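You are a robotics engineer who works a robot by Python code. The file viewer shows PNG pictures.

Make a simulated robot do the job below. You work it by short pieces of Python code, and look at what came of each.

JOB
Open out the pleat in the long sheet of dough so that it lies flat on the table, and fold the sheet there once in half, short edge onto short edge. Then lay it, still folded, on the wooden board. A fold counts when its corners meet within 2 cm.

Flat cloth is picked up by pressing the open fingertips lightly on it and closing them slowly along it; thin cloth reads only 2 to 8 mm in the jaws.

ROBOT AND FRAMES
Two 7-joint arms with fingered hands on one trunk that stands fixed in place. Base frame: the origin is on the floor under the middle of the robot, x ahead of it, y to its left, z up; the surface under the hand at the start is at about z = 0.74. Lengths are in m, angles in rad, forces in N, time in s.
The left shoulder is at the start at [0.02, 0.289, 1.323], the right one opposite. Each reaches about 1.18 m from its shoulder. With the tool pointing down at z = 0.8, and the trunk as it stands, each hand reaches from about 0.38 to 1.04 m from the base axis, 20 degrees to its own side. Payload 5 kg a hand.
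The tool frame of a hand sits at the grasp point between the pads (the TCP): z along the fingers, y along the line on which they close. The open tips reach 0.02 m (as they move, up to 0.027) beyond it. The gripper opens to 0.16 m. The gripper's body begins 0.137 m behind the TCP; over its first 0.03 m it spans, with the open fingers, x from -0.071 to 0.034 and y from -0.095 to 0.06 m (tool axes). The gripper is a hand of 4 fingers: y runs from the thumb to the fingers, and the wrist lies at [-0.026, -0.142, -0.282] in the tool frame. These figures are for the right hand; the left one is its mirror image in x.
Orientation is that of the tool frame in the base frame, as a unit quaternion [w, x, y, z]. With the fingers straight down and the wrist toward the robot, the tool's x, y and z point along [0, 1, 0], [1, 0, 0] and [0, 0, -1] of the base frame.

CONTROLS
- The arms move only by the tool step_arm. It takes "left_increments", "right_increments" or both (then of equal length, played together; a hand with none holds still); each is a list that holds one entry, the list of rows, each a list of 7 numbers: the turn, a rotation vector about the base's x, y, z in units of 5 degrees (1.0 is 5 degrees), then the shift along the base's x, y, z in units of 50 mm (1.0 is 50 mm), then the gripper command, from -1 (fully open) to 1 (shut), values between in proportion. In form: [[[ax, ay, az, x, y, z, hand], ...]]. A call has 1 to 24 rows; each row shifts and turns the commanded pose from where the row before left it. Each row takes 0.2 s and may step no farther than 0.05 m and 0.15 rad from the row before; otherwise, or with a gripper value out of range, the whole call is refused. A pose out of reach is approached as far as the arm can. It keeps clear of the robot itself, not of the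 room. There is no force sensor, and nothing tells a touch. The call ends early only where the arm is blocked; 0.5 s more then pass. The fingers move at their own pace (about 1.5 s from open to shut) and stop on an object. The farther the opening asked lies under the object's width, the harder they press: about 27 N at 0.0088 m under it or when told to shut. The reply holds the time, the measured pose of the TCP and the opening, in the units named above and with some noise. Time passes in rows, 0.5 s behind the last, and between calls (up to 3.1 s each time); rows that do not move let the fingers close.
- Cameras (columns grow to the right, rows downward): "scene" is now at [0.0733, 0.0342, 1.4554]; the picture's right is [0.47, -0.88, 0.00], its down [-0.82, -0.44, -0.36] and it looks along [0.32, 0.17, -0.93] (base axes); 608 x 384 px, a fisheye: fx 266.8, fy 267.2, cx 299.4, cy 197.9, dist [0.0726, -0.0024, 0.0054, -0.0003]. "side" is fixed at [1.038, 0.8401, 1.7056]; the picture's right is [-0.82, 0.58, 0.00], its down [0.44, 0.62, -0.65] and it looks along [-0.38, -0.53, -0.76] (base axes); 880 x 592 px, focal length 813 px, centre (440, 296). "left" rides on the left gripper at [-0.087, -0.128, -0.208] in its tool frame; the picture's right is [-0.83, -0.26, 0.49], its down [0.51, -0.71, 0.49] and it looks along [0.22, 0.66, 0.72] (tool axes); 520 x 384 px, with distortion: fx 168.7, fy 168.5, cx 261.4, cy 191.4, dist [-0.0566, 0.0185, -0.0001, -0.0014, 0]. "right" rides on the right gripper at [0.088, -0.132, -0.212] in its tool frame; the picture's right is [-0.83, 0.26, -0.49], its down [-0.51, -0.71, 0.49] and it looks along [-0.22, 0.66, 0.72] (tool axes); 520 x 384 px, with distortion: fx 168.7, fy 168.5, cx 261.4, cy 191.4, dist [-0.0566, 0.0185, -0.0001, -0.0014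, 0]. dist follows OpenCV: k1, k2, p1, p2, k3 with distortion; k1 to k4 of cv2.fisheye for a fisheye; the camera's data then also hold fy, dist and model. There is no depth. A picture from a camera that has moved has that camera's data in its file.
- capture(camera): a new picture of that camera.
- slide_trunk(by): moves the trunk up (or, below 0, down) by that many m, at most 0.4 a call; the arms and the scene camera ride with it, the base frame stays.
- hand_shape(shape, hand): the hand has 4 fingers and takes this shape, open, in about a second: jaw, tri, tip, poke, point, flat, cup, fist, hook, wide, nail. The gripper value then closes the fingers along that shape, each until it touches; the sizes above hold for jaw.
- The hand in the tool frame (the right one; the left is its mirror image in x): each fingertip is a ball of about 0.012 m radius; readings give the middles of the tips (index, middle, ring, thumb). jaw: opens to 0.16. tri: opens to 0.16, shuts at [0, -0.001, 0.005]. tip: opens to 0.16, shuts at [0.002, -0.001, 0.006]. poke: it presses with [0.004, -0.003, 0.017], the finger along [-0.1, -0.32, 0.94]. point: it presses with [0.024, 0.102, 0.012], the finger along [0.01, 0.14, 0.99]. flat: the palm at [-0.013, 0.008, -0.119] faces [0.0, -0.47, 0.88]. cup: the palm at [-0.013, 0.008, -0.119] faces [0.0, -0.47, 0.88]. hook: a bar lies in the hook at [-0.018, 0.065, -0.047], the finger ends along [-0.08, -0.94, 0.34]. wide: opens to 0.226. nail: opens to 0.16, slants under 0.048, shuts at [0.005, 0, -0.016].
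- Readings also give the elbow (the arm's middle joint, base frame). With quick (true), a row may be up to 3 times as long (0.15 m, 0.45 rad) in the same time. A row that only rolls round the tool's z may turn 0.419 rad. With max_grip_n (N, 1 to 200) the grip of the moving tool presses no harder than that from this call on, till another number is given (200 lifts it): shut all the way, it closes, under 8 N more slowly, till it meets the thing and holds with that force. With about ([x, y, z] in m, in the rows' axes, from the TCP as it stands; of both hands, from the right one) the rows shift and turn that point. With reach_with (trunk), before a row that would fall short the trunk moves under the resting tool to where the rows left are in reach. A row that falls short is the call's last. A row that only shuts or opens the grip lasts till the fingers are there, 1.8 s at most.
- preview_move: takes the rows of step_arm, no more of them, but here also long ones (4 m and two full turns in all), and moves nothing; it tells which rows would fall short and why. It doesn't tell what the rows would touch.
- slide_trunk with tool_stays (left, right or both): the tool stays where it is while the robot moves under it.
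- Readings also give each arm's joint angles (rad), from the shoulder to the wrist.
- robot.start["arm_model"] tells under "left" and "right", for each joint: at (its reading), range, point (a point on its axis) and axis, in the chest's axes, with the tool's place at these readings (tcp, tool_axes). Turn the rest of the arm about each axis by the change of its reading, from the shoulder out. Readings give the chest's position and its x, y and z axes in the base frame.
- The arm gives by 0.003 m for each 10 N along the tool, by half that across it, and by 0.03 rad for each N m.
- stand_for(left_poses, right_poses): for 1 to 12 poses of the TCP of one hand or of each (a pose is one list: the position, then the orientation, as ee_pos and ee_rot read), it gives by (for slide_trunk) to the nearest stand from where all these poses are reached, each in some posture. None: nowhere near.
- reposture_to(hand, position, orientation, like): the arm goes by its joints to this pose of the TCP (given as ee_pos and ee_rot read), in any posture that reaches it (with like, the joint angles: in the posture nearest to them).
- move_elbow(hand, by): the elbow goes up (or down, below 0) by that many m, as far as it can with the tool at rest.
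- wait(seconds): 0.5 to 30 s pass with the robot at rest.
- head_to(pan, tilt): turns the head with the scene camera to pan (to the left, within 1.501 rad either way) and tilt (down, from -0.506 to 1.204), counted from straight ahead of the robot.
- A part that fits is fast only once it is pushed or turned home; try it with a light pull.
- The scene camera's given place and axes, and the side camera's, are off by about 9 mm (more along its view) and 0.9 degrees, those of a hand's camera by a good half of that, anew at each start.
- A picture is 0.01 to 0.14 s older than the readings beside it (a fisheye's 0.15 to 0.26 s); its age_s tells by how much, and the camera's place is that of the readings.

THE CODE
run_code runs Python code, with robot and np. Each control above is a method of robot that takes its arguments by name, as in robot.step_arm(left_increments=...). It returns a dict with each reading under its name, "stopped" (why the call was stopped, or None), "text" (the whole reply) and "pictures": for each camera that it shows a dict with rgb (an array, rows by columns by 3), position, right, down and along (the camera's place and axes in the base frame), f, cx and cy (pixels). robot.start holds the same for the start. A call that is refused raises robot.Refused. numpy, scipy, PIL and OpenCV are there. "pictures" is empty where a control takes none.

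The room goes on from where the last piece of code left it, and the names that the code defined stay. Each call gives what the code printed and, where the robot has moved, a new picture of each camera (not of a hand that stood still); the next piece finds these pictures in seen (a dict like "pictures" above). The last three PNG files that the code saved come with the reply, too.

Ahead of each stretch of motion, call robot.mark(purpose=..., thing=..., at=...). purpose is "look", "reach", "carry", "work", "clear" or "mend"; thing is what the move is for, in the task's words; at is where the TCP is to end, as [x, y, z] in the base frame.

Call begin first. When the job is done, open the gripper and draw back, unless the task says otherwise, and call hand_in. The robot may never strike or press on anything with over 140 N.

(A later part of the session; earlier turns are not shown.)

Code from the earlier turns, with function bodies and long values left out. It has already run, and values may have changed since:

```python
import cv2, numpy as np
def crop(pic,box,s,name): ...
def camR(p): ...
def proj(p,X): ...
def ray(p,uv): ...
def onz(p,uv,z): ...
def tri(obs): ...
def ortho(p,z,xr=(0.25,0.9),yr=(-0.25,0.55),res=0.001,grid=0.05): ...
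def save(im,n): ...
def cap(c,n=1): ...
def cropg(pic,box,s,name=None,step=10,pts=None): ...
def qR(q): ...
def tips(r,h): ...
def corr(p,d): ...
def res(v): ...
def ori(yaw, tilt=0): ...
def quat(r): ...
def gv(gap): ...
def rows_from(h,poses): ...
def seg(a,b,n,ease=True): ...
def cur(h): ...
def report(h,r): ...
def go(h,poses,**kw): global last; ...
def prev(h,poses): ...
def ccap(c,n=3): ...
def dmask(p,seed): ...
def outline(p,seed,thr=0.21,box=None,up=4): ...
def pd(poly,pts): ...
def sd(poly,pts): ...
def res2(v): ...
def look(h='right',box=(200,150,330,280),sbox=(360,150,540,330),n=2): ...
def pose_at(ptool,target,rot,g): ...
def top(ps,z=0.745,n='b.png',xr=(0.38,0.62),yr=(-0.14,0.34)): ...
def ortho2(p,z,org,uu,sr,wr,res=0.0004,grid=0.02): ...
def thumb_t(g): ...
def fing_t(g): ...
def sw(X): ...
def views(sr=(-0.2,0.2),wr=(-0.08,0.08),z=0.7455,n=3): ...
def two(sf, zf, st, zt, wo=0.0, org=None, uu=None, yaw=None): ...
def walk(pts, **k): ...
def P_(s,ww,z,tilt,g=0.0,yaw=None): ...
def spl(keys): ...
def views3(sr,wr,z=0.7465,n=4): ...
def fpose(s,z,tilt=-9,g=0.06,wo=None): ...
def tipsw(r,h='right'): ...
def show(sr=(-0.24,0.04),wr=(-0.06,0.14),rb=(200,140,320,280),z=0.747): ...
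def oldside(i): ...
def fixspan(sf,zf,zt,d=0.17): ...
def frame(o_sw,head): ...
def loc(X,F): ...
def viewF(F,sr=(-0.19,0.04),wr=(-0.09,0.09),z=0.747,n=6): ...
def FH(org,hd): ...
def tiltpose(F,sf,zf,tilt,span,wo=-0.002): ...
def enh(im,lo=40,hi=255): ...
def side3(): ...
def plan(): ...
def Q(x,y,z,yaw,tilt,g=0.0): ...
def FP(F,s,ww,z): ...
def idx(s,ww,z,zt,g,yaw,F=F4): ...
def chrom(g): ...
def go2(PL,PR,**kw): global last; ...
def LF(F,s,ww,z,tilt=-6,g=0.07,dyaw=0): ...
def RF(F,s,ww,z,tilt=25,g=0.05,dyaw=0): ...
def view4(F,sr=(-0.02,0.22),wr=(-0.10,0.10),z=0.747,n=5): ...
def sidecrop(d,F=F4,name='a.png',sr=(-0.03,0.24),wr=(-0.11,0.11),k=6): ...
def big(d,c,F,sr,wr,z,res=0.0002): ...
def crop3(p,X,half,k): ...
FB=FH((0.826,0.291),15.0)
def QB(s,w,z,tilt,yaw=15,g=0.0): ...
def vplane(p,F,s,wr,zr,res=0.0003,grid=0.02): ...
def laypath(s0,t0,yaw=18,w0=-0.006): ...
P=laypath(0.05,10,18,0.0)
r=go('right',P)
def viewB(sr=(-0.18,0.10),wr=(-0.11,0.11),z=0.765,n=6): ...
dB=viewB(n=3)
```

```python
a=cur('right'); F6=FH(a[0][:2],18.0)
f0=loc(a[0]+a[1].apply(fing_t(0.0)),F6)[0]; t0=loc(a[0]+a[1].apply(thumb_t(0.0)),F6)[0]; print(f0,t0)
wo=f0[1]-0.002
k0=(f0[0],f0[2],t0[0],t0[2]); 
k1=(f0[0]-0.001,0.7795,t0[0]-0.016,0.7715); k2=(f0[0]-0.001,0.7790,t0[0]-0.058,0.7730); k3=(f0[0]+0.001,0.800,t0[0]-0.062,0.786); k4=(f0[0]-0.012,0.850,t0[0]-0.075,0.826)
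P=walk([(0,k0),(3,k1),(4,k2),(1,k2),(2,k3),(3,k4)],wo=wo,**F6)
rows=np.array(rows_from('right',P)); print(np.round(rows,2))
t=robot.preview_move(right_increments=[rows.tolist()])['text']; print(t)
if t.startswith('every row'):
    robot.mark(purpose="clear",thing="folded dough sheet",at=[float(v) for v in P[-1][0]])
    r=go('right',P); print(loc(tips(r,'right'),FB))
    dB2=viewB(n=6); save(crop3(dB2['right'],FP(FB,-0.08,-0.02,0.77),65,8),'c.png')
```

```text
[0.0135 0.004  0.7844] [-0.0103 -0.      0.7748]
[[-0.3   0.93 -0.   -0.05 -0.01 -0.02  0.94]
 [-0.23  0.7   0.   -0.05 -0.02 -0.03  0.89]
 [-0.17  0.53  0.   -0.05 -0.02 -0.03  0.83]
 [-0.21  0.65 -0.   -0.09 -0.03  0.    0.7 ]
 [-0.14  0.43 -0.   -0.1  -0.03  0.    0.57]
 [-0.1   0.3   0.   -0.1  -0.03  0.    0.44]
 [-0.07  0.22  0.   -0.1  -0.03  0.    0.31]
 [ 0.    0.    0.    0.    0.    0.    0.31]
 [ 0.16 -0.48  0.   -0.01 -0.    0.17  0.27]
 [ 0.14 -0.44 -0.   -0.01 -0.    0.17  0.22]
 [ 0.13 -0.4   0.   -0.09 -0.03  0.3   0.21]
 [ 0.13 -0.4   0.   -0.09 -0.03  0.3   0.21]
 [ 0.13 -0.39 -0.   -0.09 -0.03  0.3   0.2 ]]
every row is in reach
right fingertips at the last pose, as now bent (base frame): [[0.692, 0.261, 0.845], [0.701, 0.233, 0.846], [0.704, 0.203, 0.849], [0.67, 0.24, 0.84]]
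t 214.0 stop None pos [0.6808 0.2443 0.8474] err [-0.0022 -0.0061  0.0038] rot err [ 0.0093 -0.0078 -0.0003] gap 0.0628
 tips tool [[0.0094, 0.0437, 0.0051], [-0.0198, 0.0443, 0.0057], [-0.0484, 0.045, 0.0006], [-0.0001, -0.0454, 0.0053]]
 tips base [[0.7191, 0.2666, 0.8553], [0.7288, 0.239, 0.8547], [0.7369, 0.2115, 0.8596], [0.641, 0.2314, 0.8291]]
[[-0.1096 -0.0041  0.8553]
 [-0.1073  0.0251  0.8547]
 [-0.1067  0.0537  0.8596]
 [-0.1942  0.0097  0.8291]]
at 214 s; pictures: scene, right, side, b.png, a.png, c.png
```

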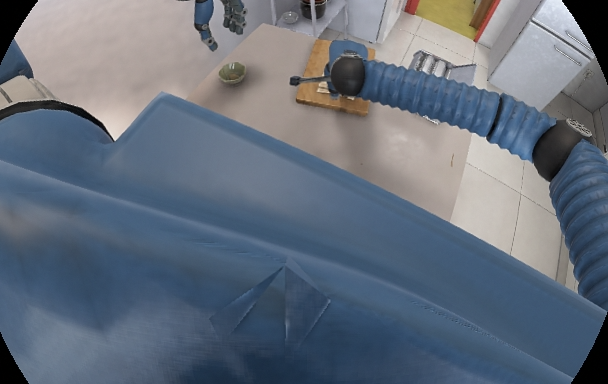

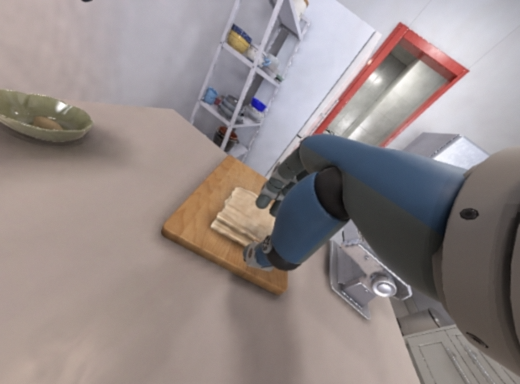

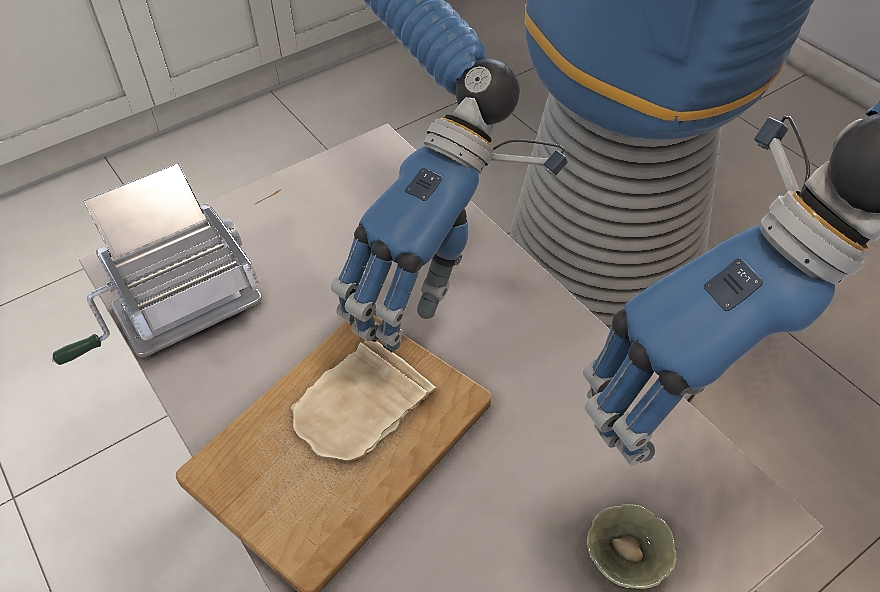

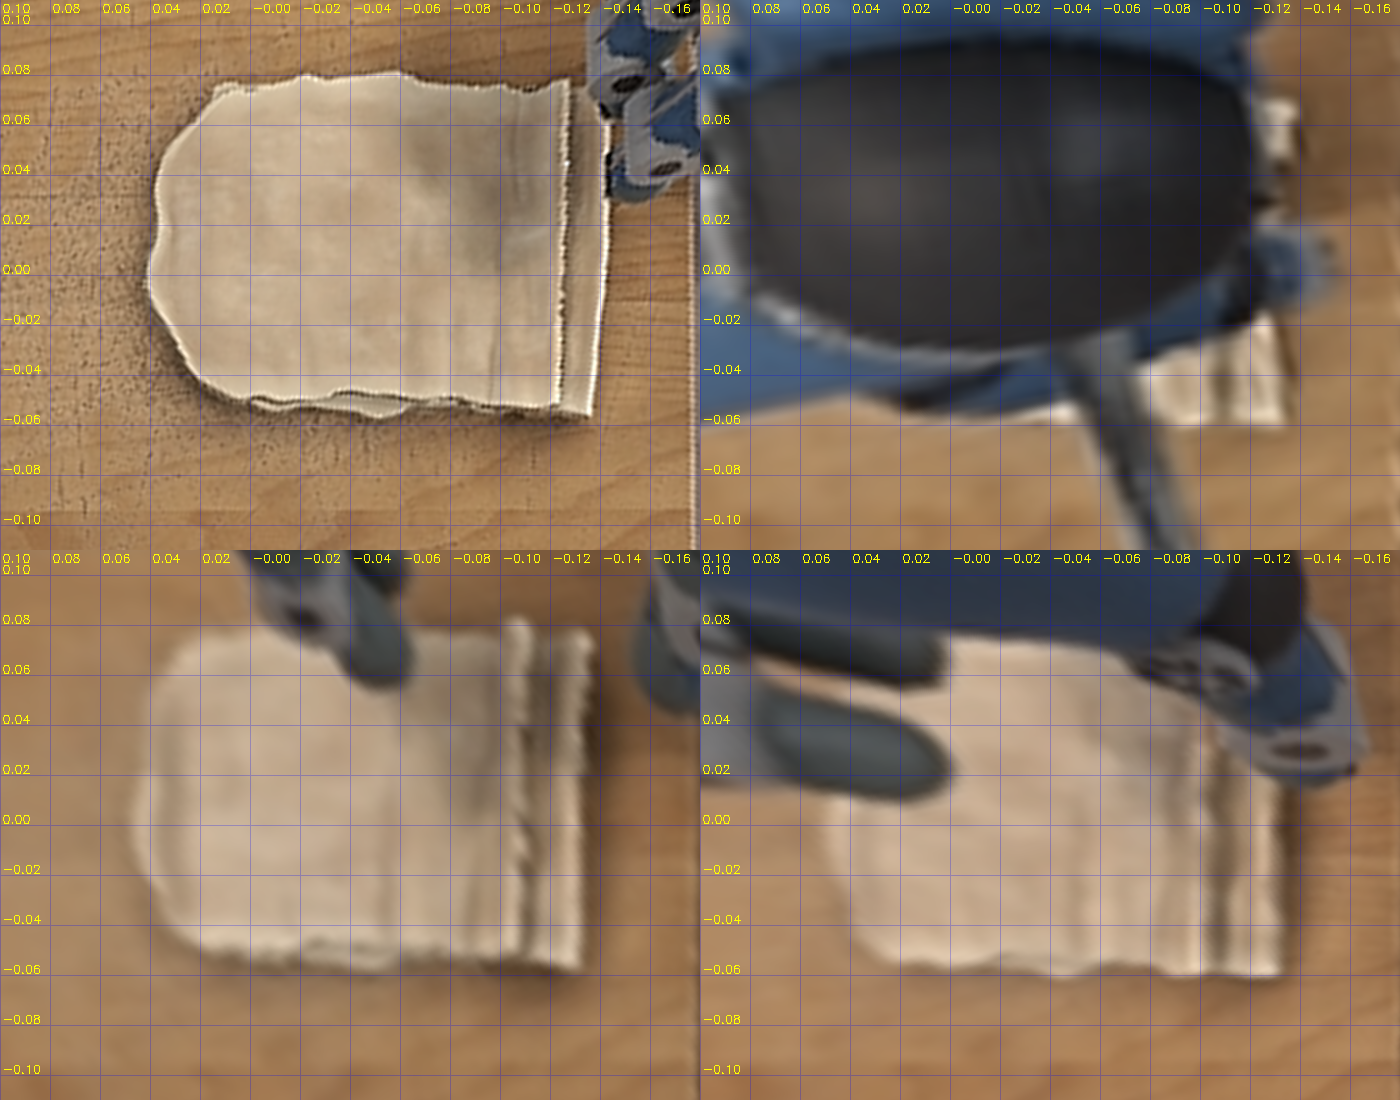

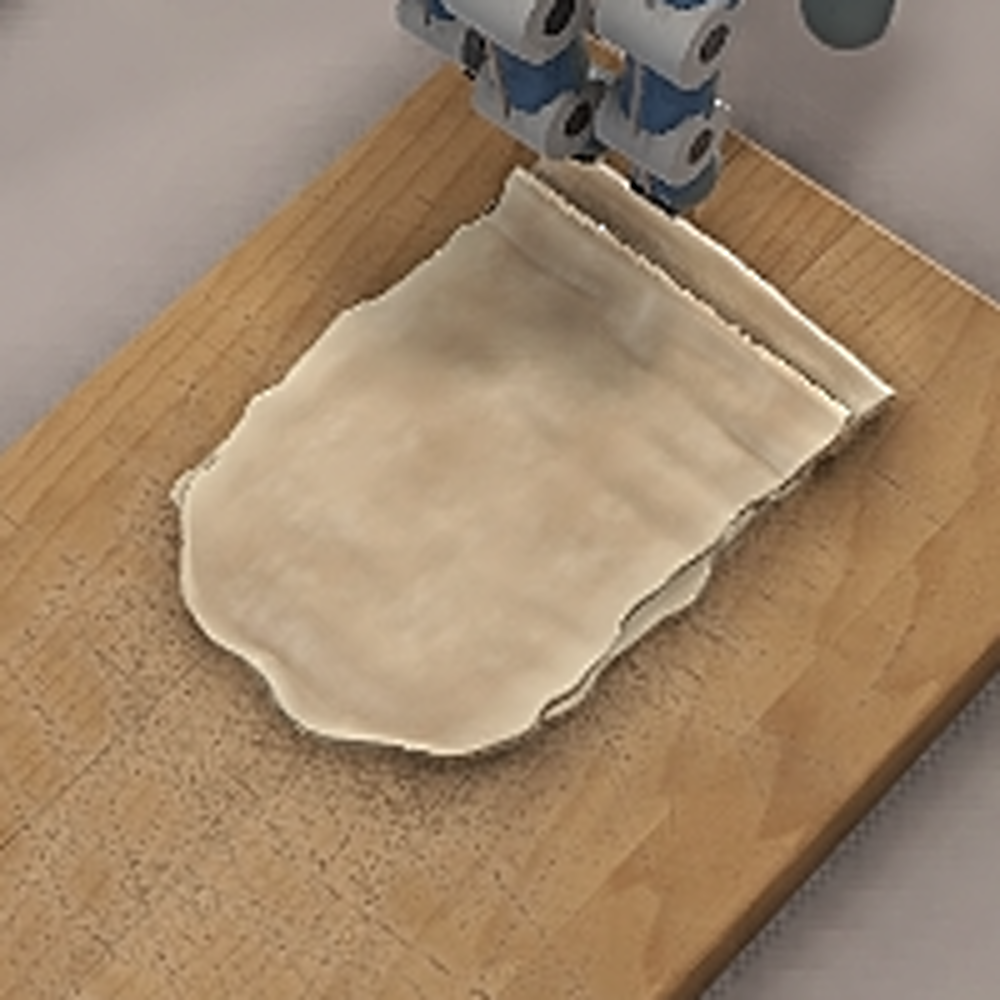

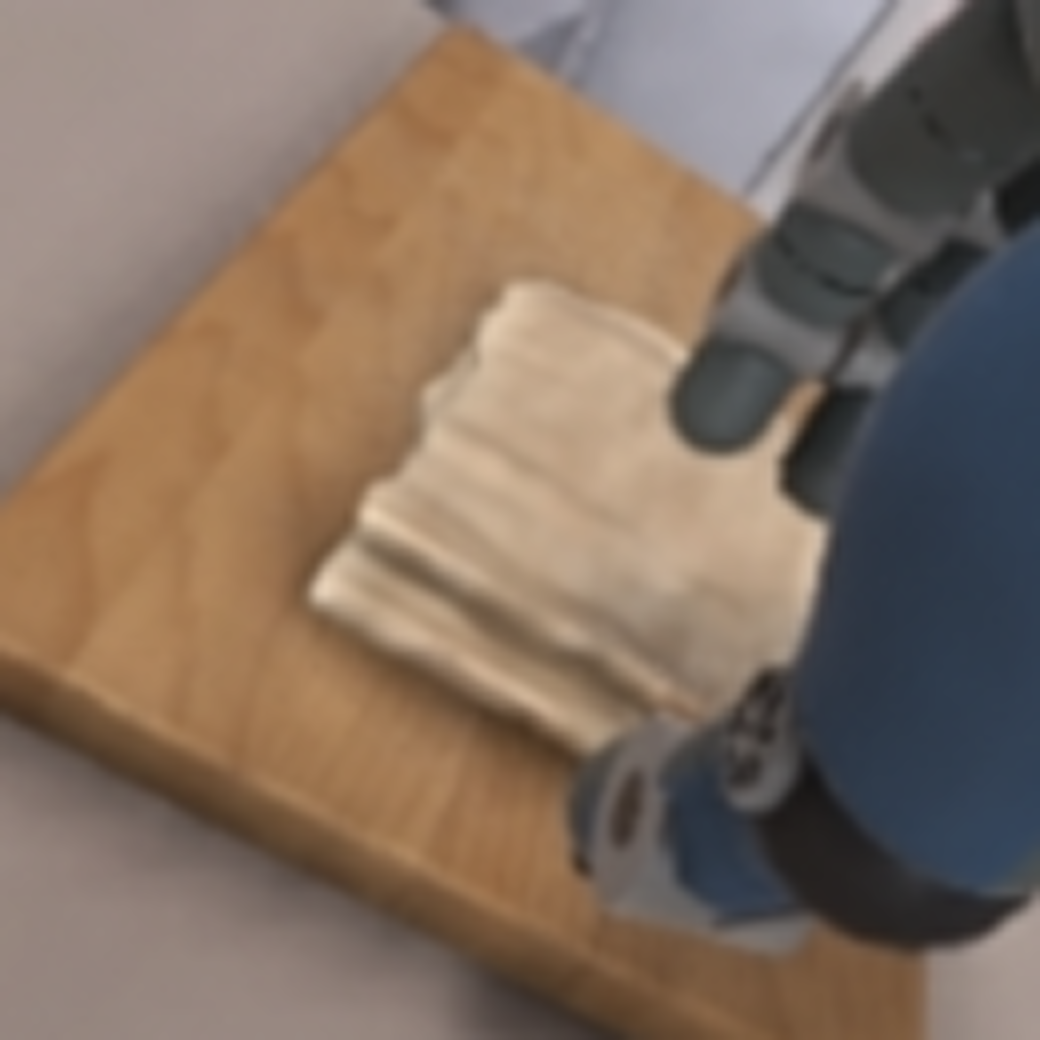

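```python
dF={c:ccap(c,20) for c in ('side','left','right')}
def bigB(c,sr,wr,z,res=0.0002): return ortho2(dF[c],z,FB['org'],FB['uu'],sr=sr,wr=wr,res=res,grid=0.01)
save(np.hstack([bigB(c,(-0.04,0.06),(-0.07,0.09),0.765) for c in ('side','left','right')]),'a.png')
save(np.hstack([bigB(c,(-0.15,-0.05),(-0.07,0.09),0.765) for c in ('side','left','right')]),'b.png')
def wplane(p,F,w,sr,zr,res=0.0002,grid=0.01):
    ss=np.arange(sr[1],sr[0],-res); zs=np.arange(zr[1],zr[0],-res); Z,S=np.meshgrid(zs,ss,indexing='ij')
    uu=F['uu']; ww=np.array([uu[1],-uu[0],0]); X=F['org']+ww*w+S.reshape(-1,1)*uu+Z.reshape(-1,1)*np.array([0,0,1.])
    uv=proj(p,X).reshape(*Z.shape,2).astype(np.float32); im=cv2.remap(p['rgb'],uv[...,0],uv[...,1],cv2.INTER_CUBIC); ov=im.copy()
    for x in np.arange(np.ceil(sr[0]/grid)*grid,sr[1],grid):
        k=int(round((sr[1]-x)/res)); cv2.line(ov,(k,0),(k,im.shape[0]),(0,0,255),1)
        for q in (im,ov): cv2.putText(q,'%.2f'%x,(k+2,12),0,0.4,(255,255,0),1)
    for z in np.arange(np.ceil(zr[0]/grid)*grid,zr[1],grid):
        k=int(round((zr[1]-z)/res)); cv2.line(ov,(0,k),(im.shape[1],k),(0,0,255),1)
        for q in (im,ov): cv2.putText(q,'%.2f'%z,(2,k-2),0,0.4,(255,255,0),1)
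    return cv2.addWeighted(im,0.8,ov,0.2,0)
save(np.vstack([wplane(dF[c],FB,-0.054,(-0.16,0.06),(0.745,0.805)) for c in ('side','left')]),'c.png')
for c in dF: print(c,loc(dF[c]['position'],FB))
```

```text
side [[ 0.3384 -0.4712  1.7062]]
left [[-0.3279 -0.3148  1.2005]]
right [[-0.3486 -0.0702  1.0122]]
at 214 s; pictures: a.png, b.png, c.png
```

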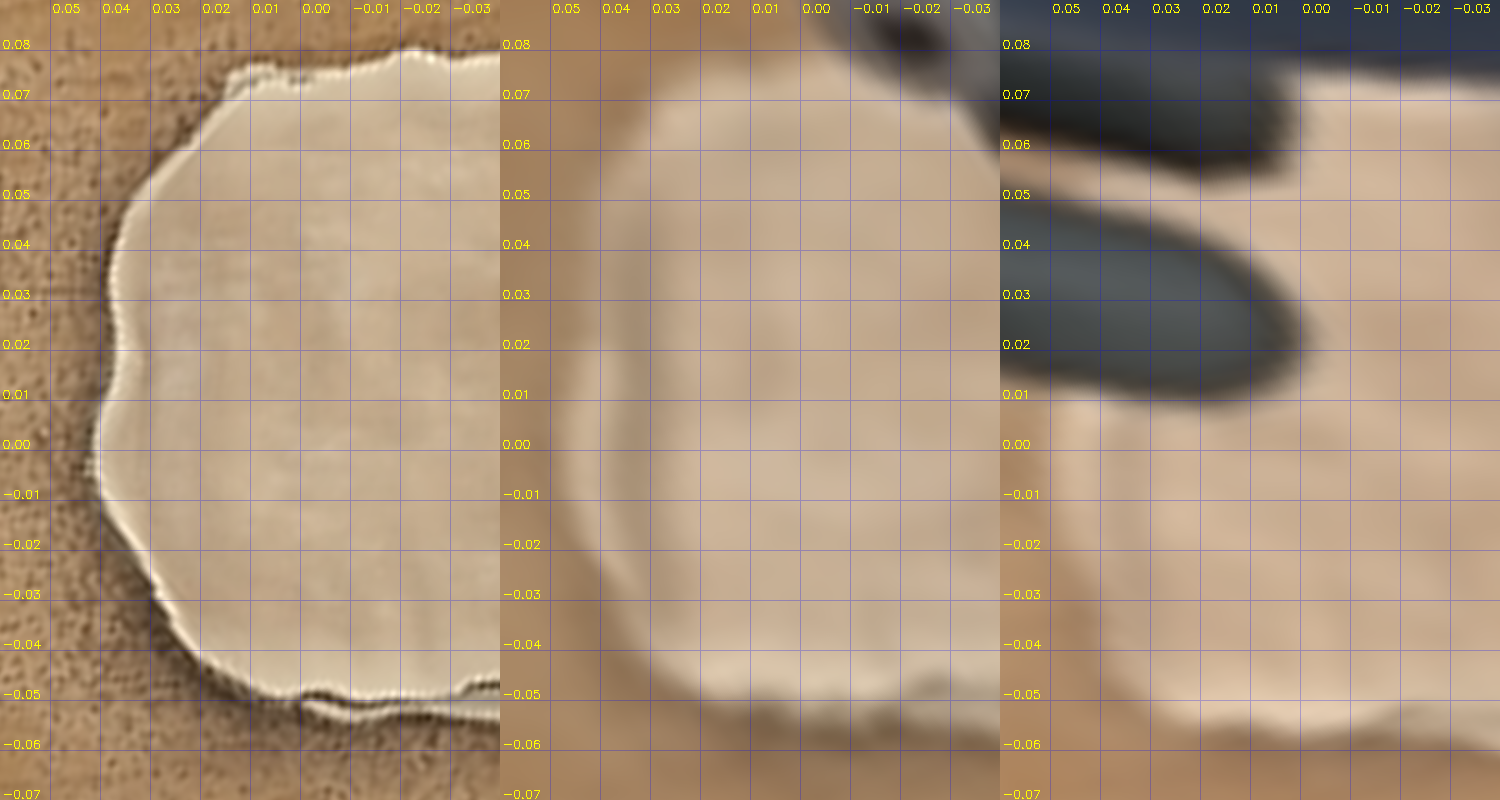

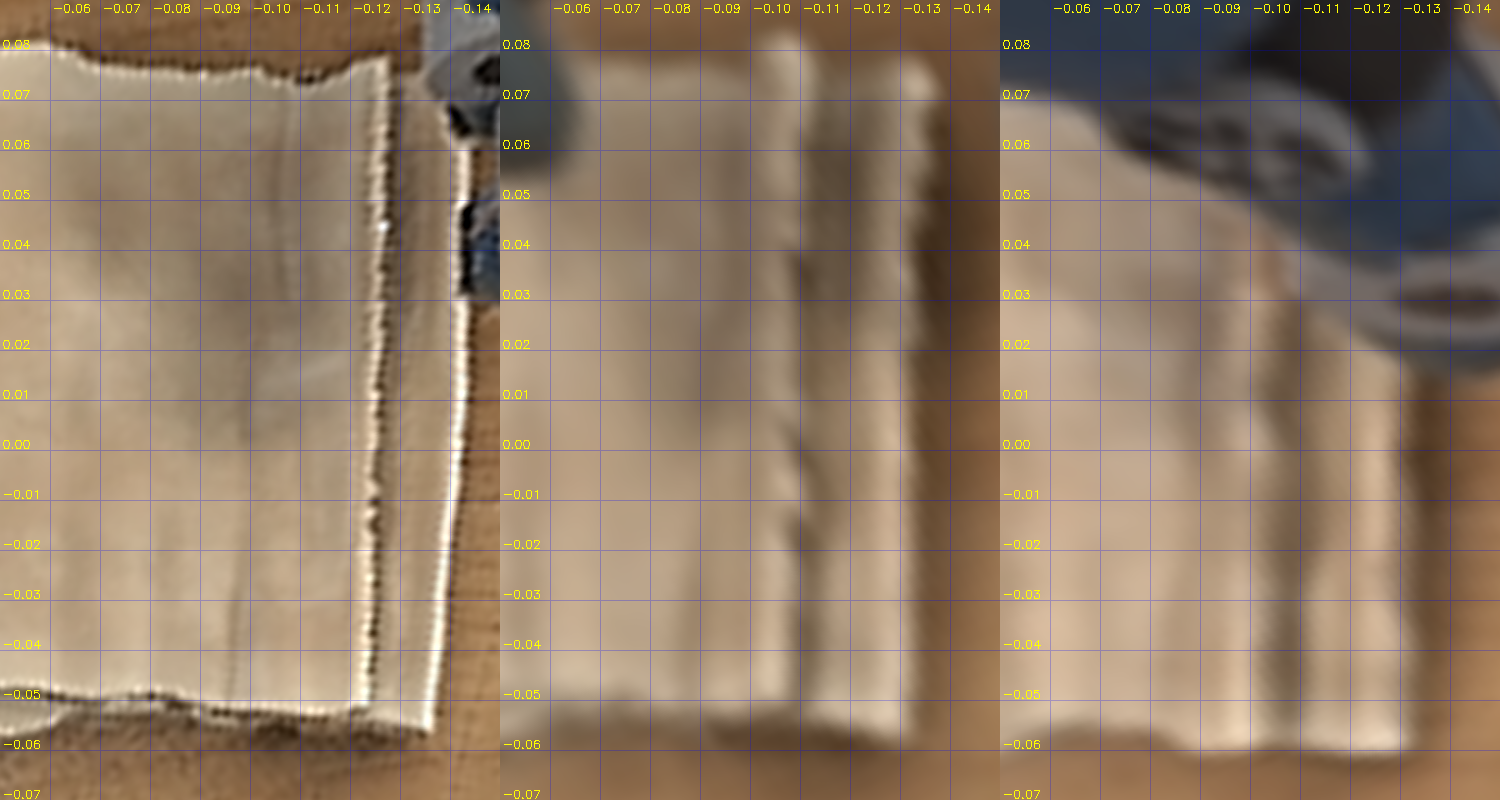

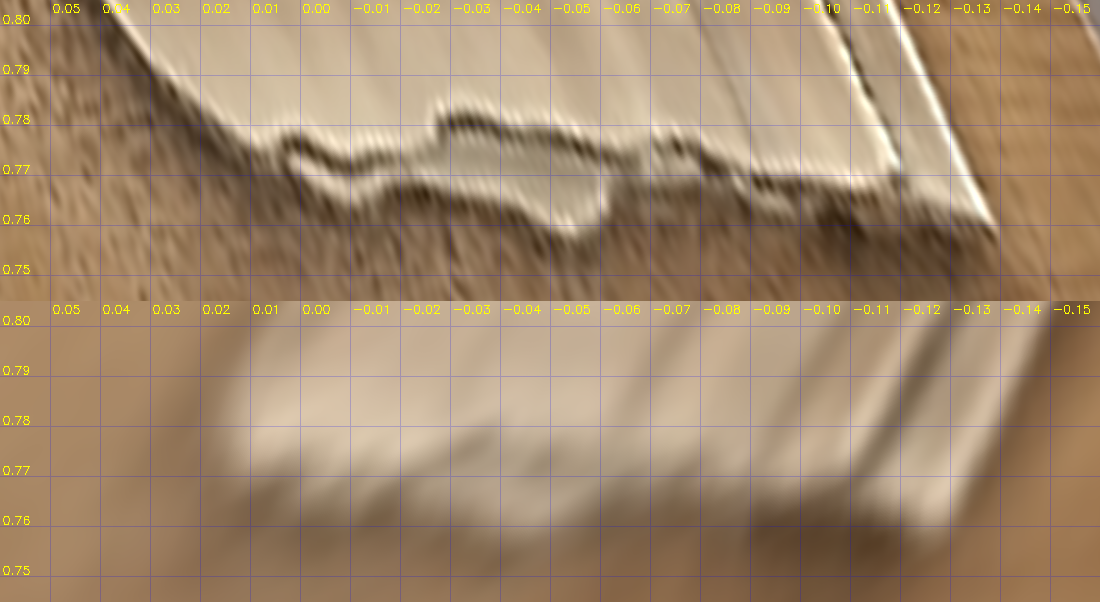

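```python
a=cur('right'); b=Q(0.58,-0.02,0.99,15,12,0.16); m=(a[0]+[-0.025,-0.04,0.07],ori(17,15),0.10)
k=spl([[0,*a[0],18,16.5,a[2]],[4,*m[0],17,15,0.10],[12,*b[0],15,12,0.16]])
PR=[Q(*q) for q in k]
l=cur('left'); PL=seg(l,(l[0],l[1],0.16),12)
t=robot.preview_move(right_increments=[rows_from('right',PR)])['text']; print(t)
if t.startswith('every row'):
    robot.mark(purpose="clear",thing="folded dough sheet",at=[float(v) for v in b[0]])
    r=go2(PL,PR)
    dE=viewB(n=6)
    s0=robot.start['pictures']['side']['rgb']
    save(np.hstack([s0,dE['side']['rgb'].astype(np.uint8)]),'c.png')
```

```text
every row is in reach
right fingertips at the last pose, as now bent (base frame): [[0.619, -0.003, 0.998], [0.627, -0.032, 0.998], [0.634, -0.06, 1.003], [0.536, -0.035, 0.979]]
t 217.9 stop None pos [0.5826 0.5731 0.983 ] err [-0.0004 -0.0019  0.003 ] rot err [ 0.0039 -0.0046  0.0004] gap 0.1546
 tips tool [[-0.0116, 0.0907, 0.006], [0.0204, 0.0924, 0.0059], [0.0471, 0.0913, 0.001], [0.0002, -0.0927, 0.0024]]
 tips base [[0.6699, 0.546, 0.9773], [0.6772, 0.5772, 0.9776], [0.6807, 0.6037, 0.9826], [0.4913, 0.5894, 0.9802]]
t 217.9 stop None pos [ 0.5792 -0.0252  0.9944] err [-0.0008 -0.0052  0.0044] rot err [ 0.0056 -0.0056  0.0039] gap 0.15
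 tips tool [[0.0113, 0.088, 0.0062], [-0.0193, 0.0916, 0.0057], [-0.0497, 0.0932, 0.0002], [0.0, -0.0934, 0.0031]]
 tips base [[0.6605, 0.0086, 1.0073], [0.6718, -0.0201, 1.0084], [0.6801, -0.0493, 1.014], [0.4918, -0.0489, 0.9713]]
at 220 s; pictures: scene, right, left, side, b.png, a.png, c.png
```

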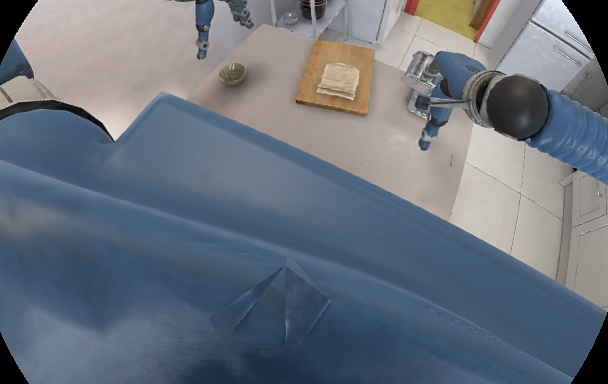

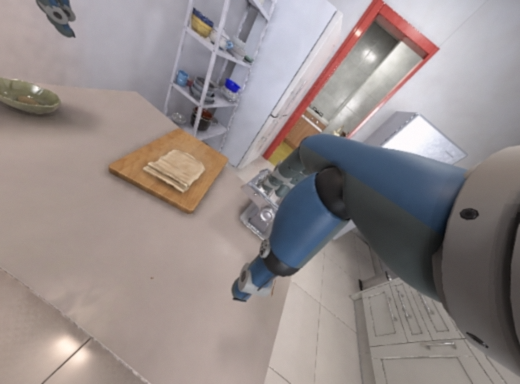

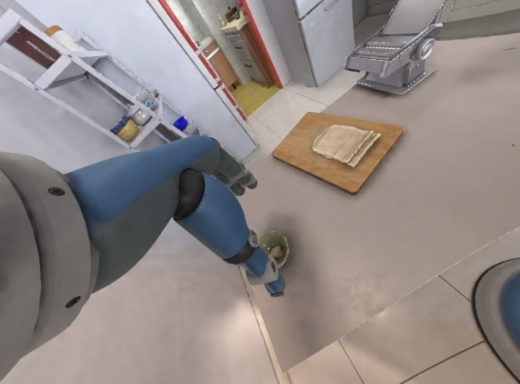

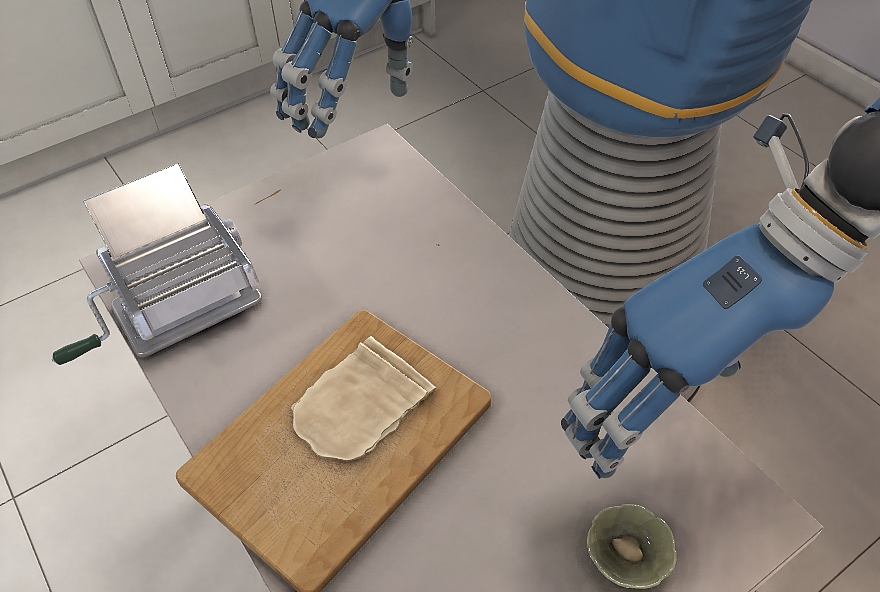

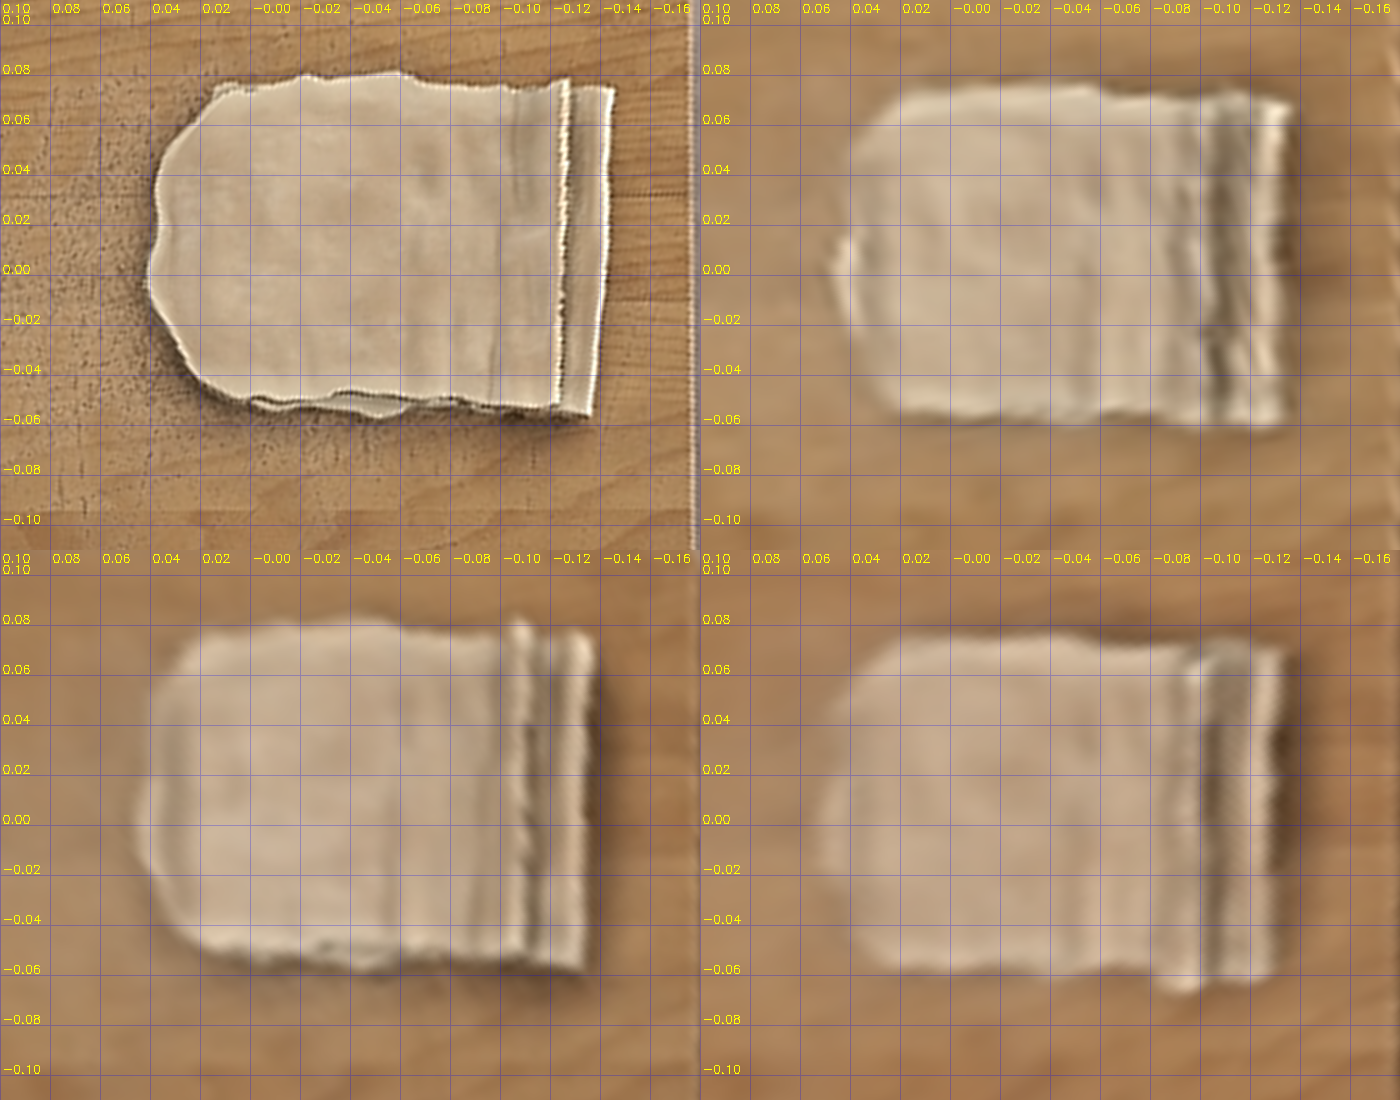

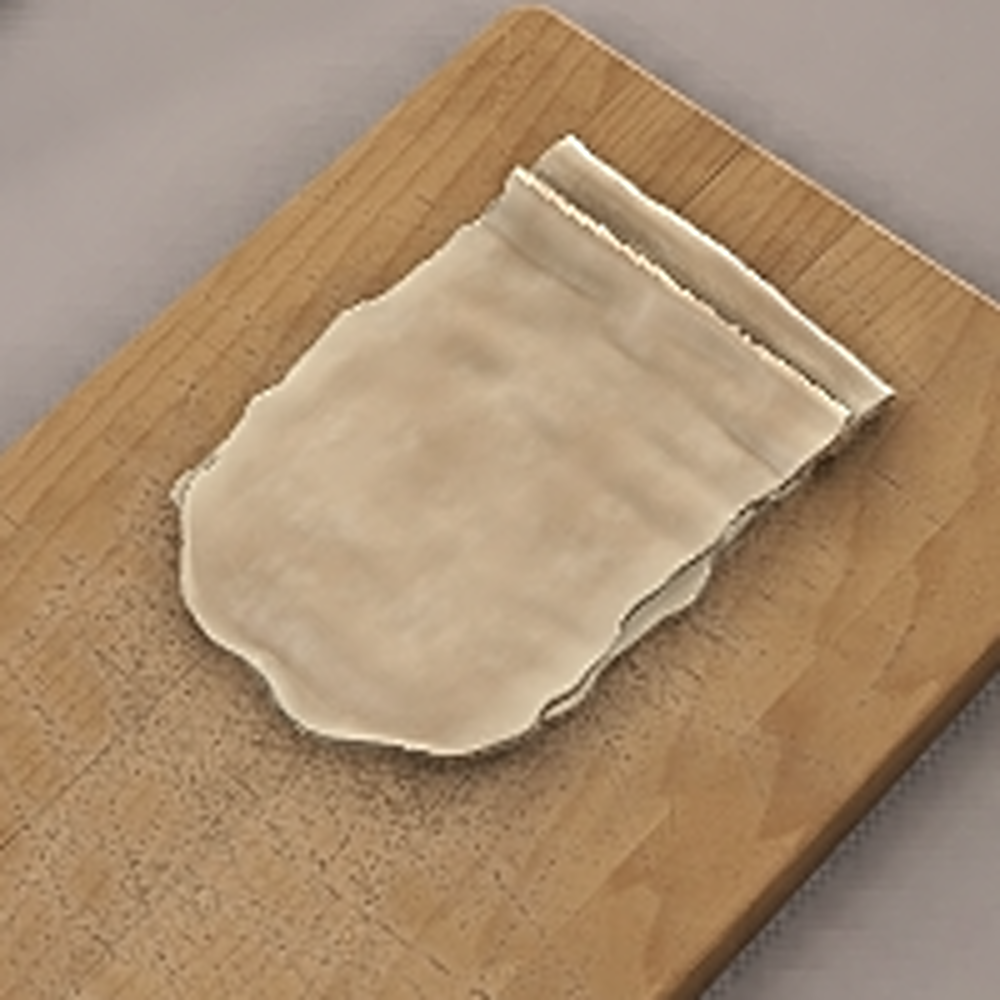

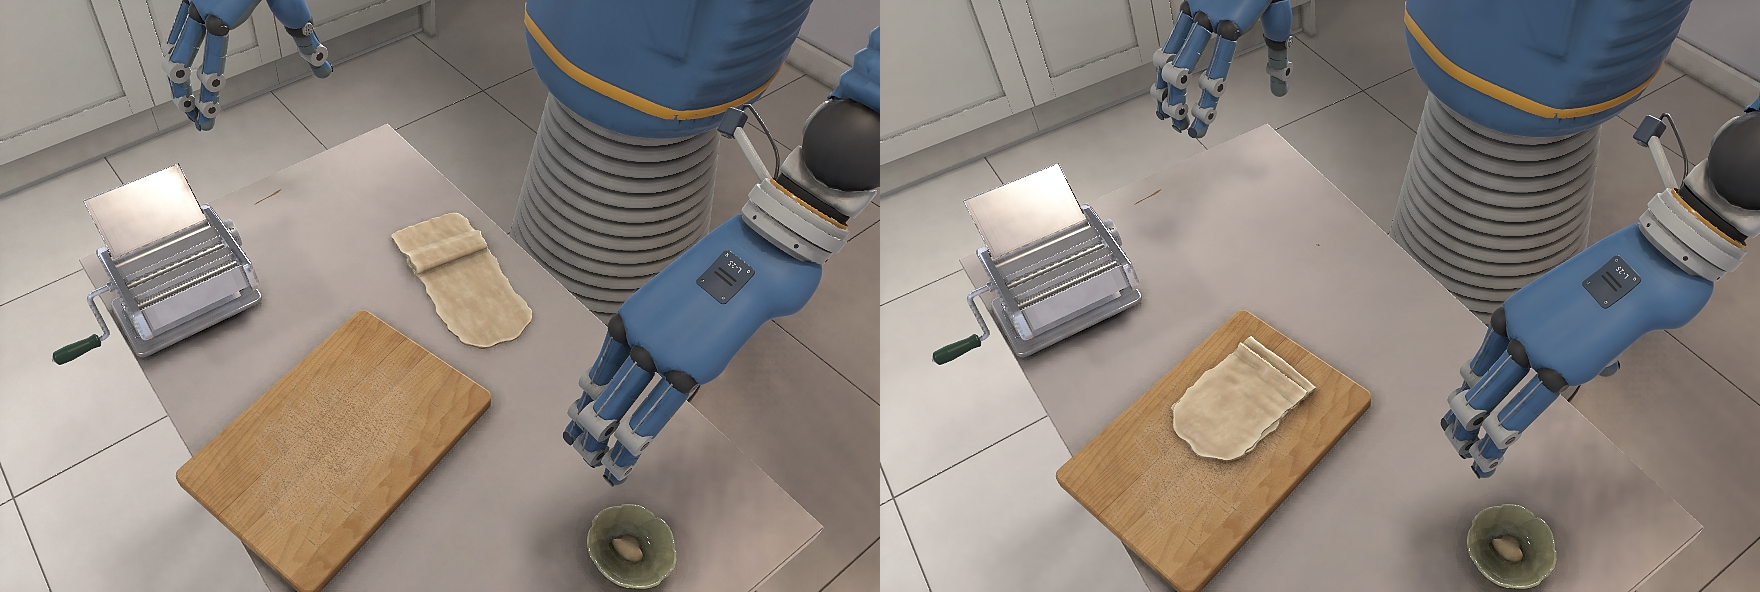

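Request:
hand_in()

```text
Handed in.
```

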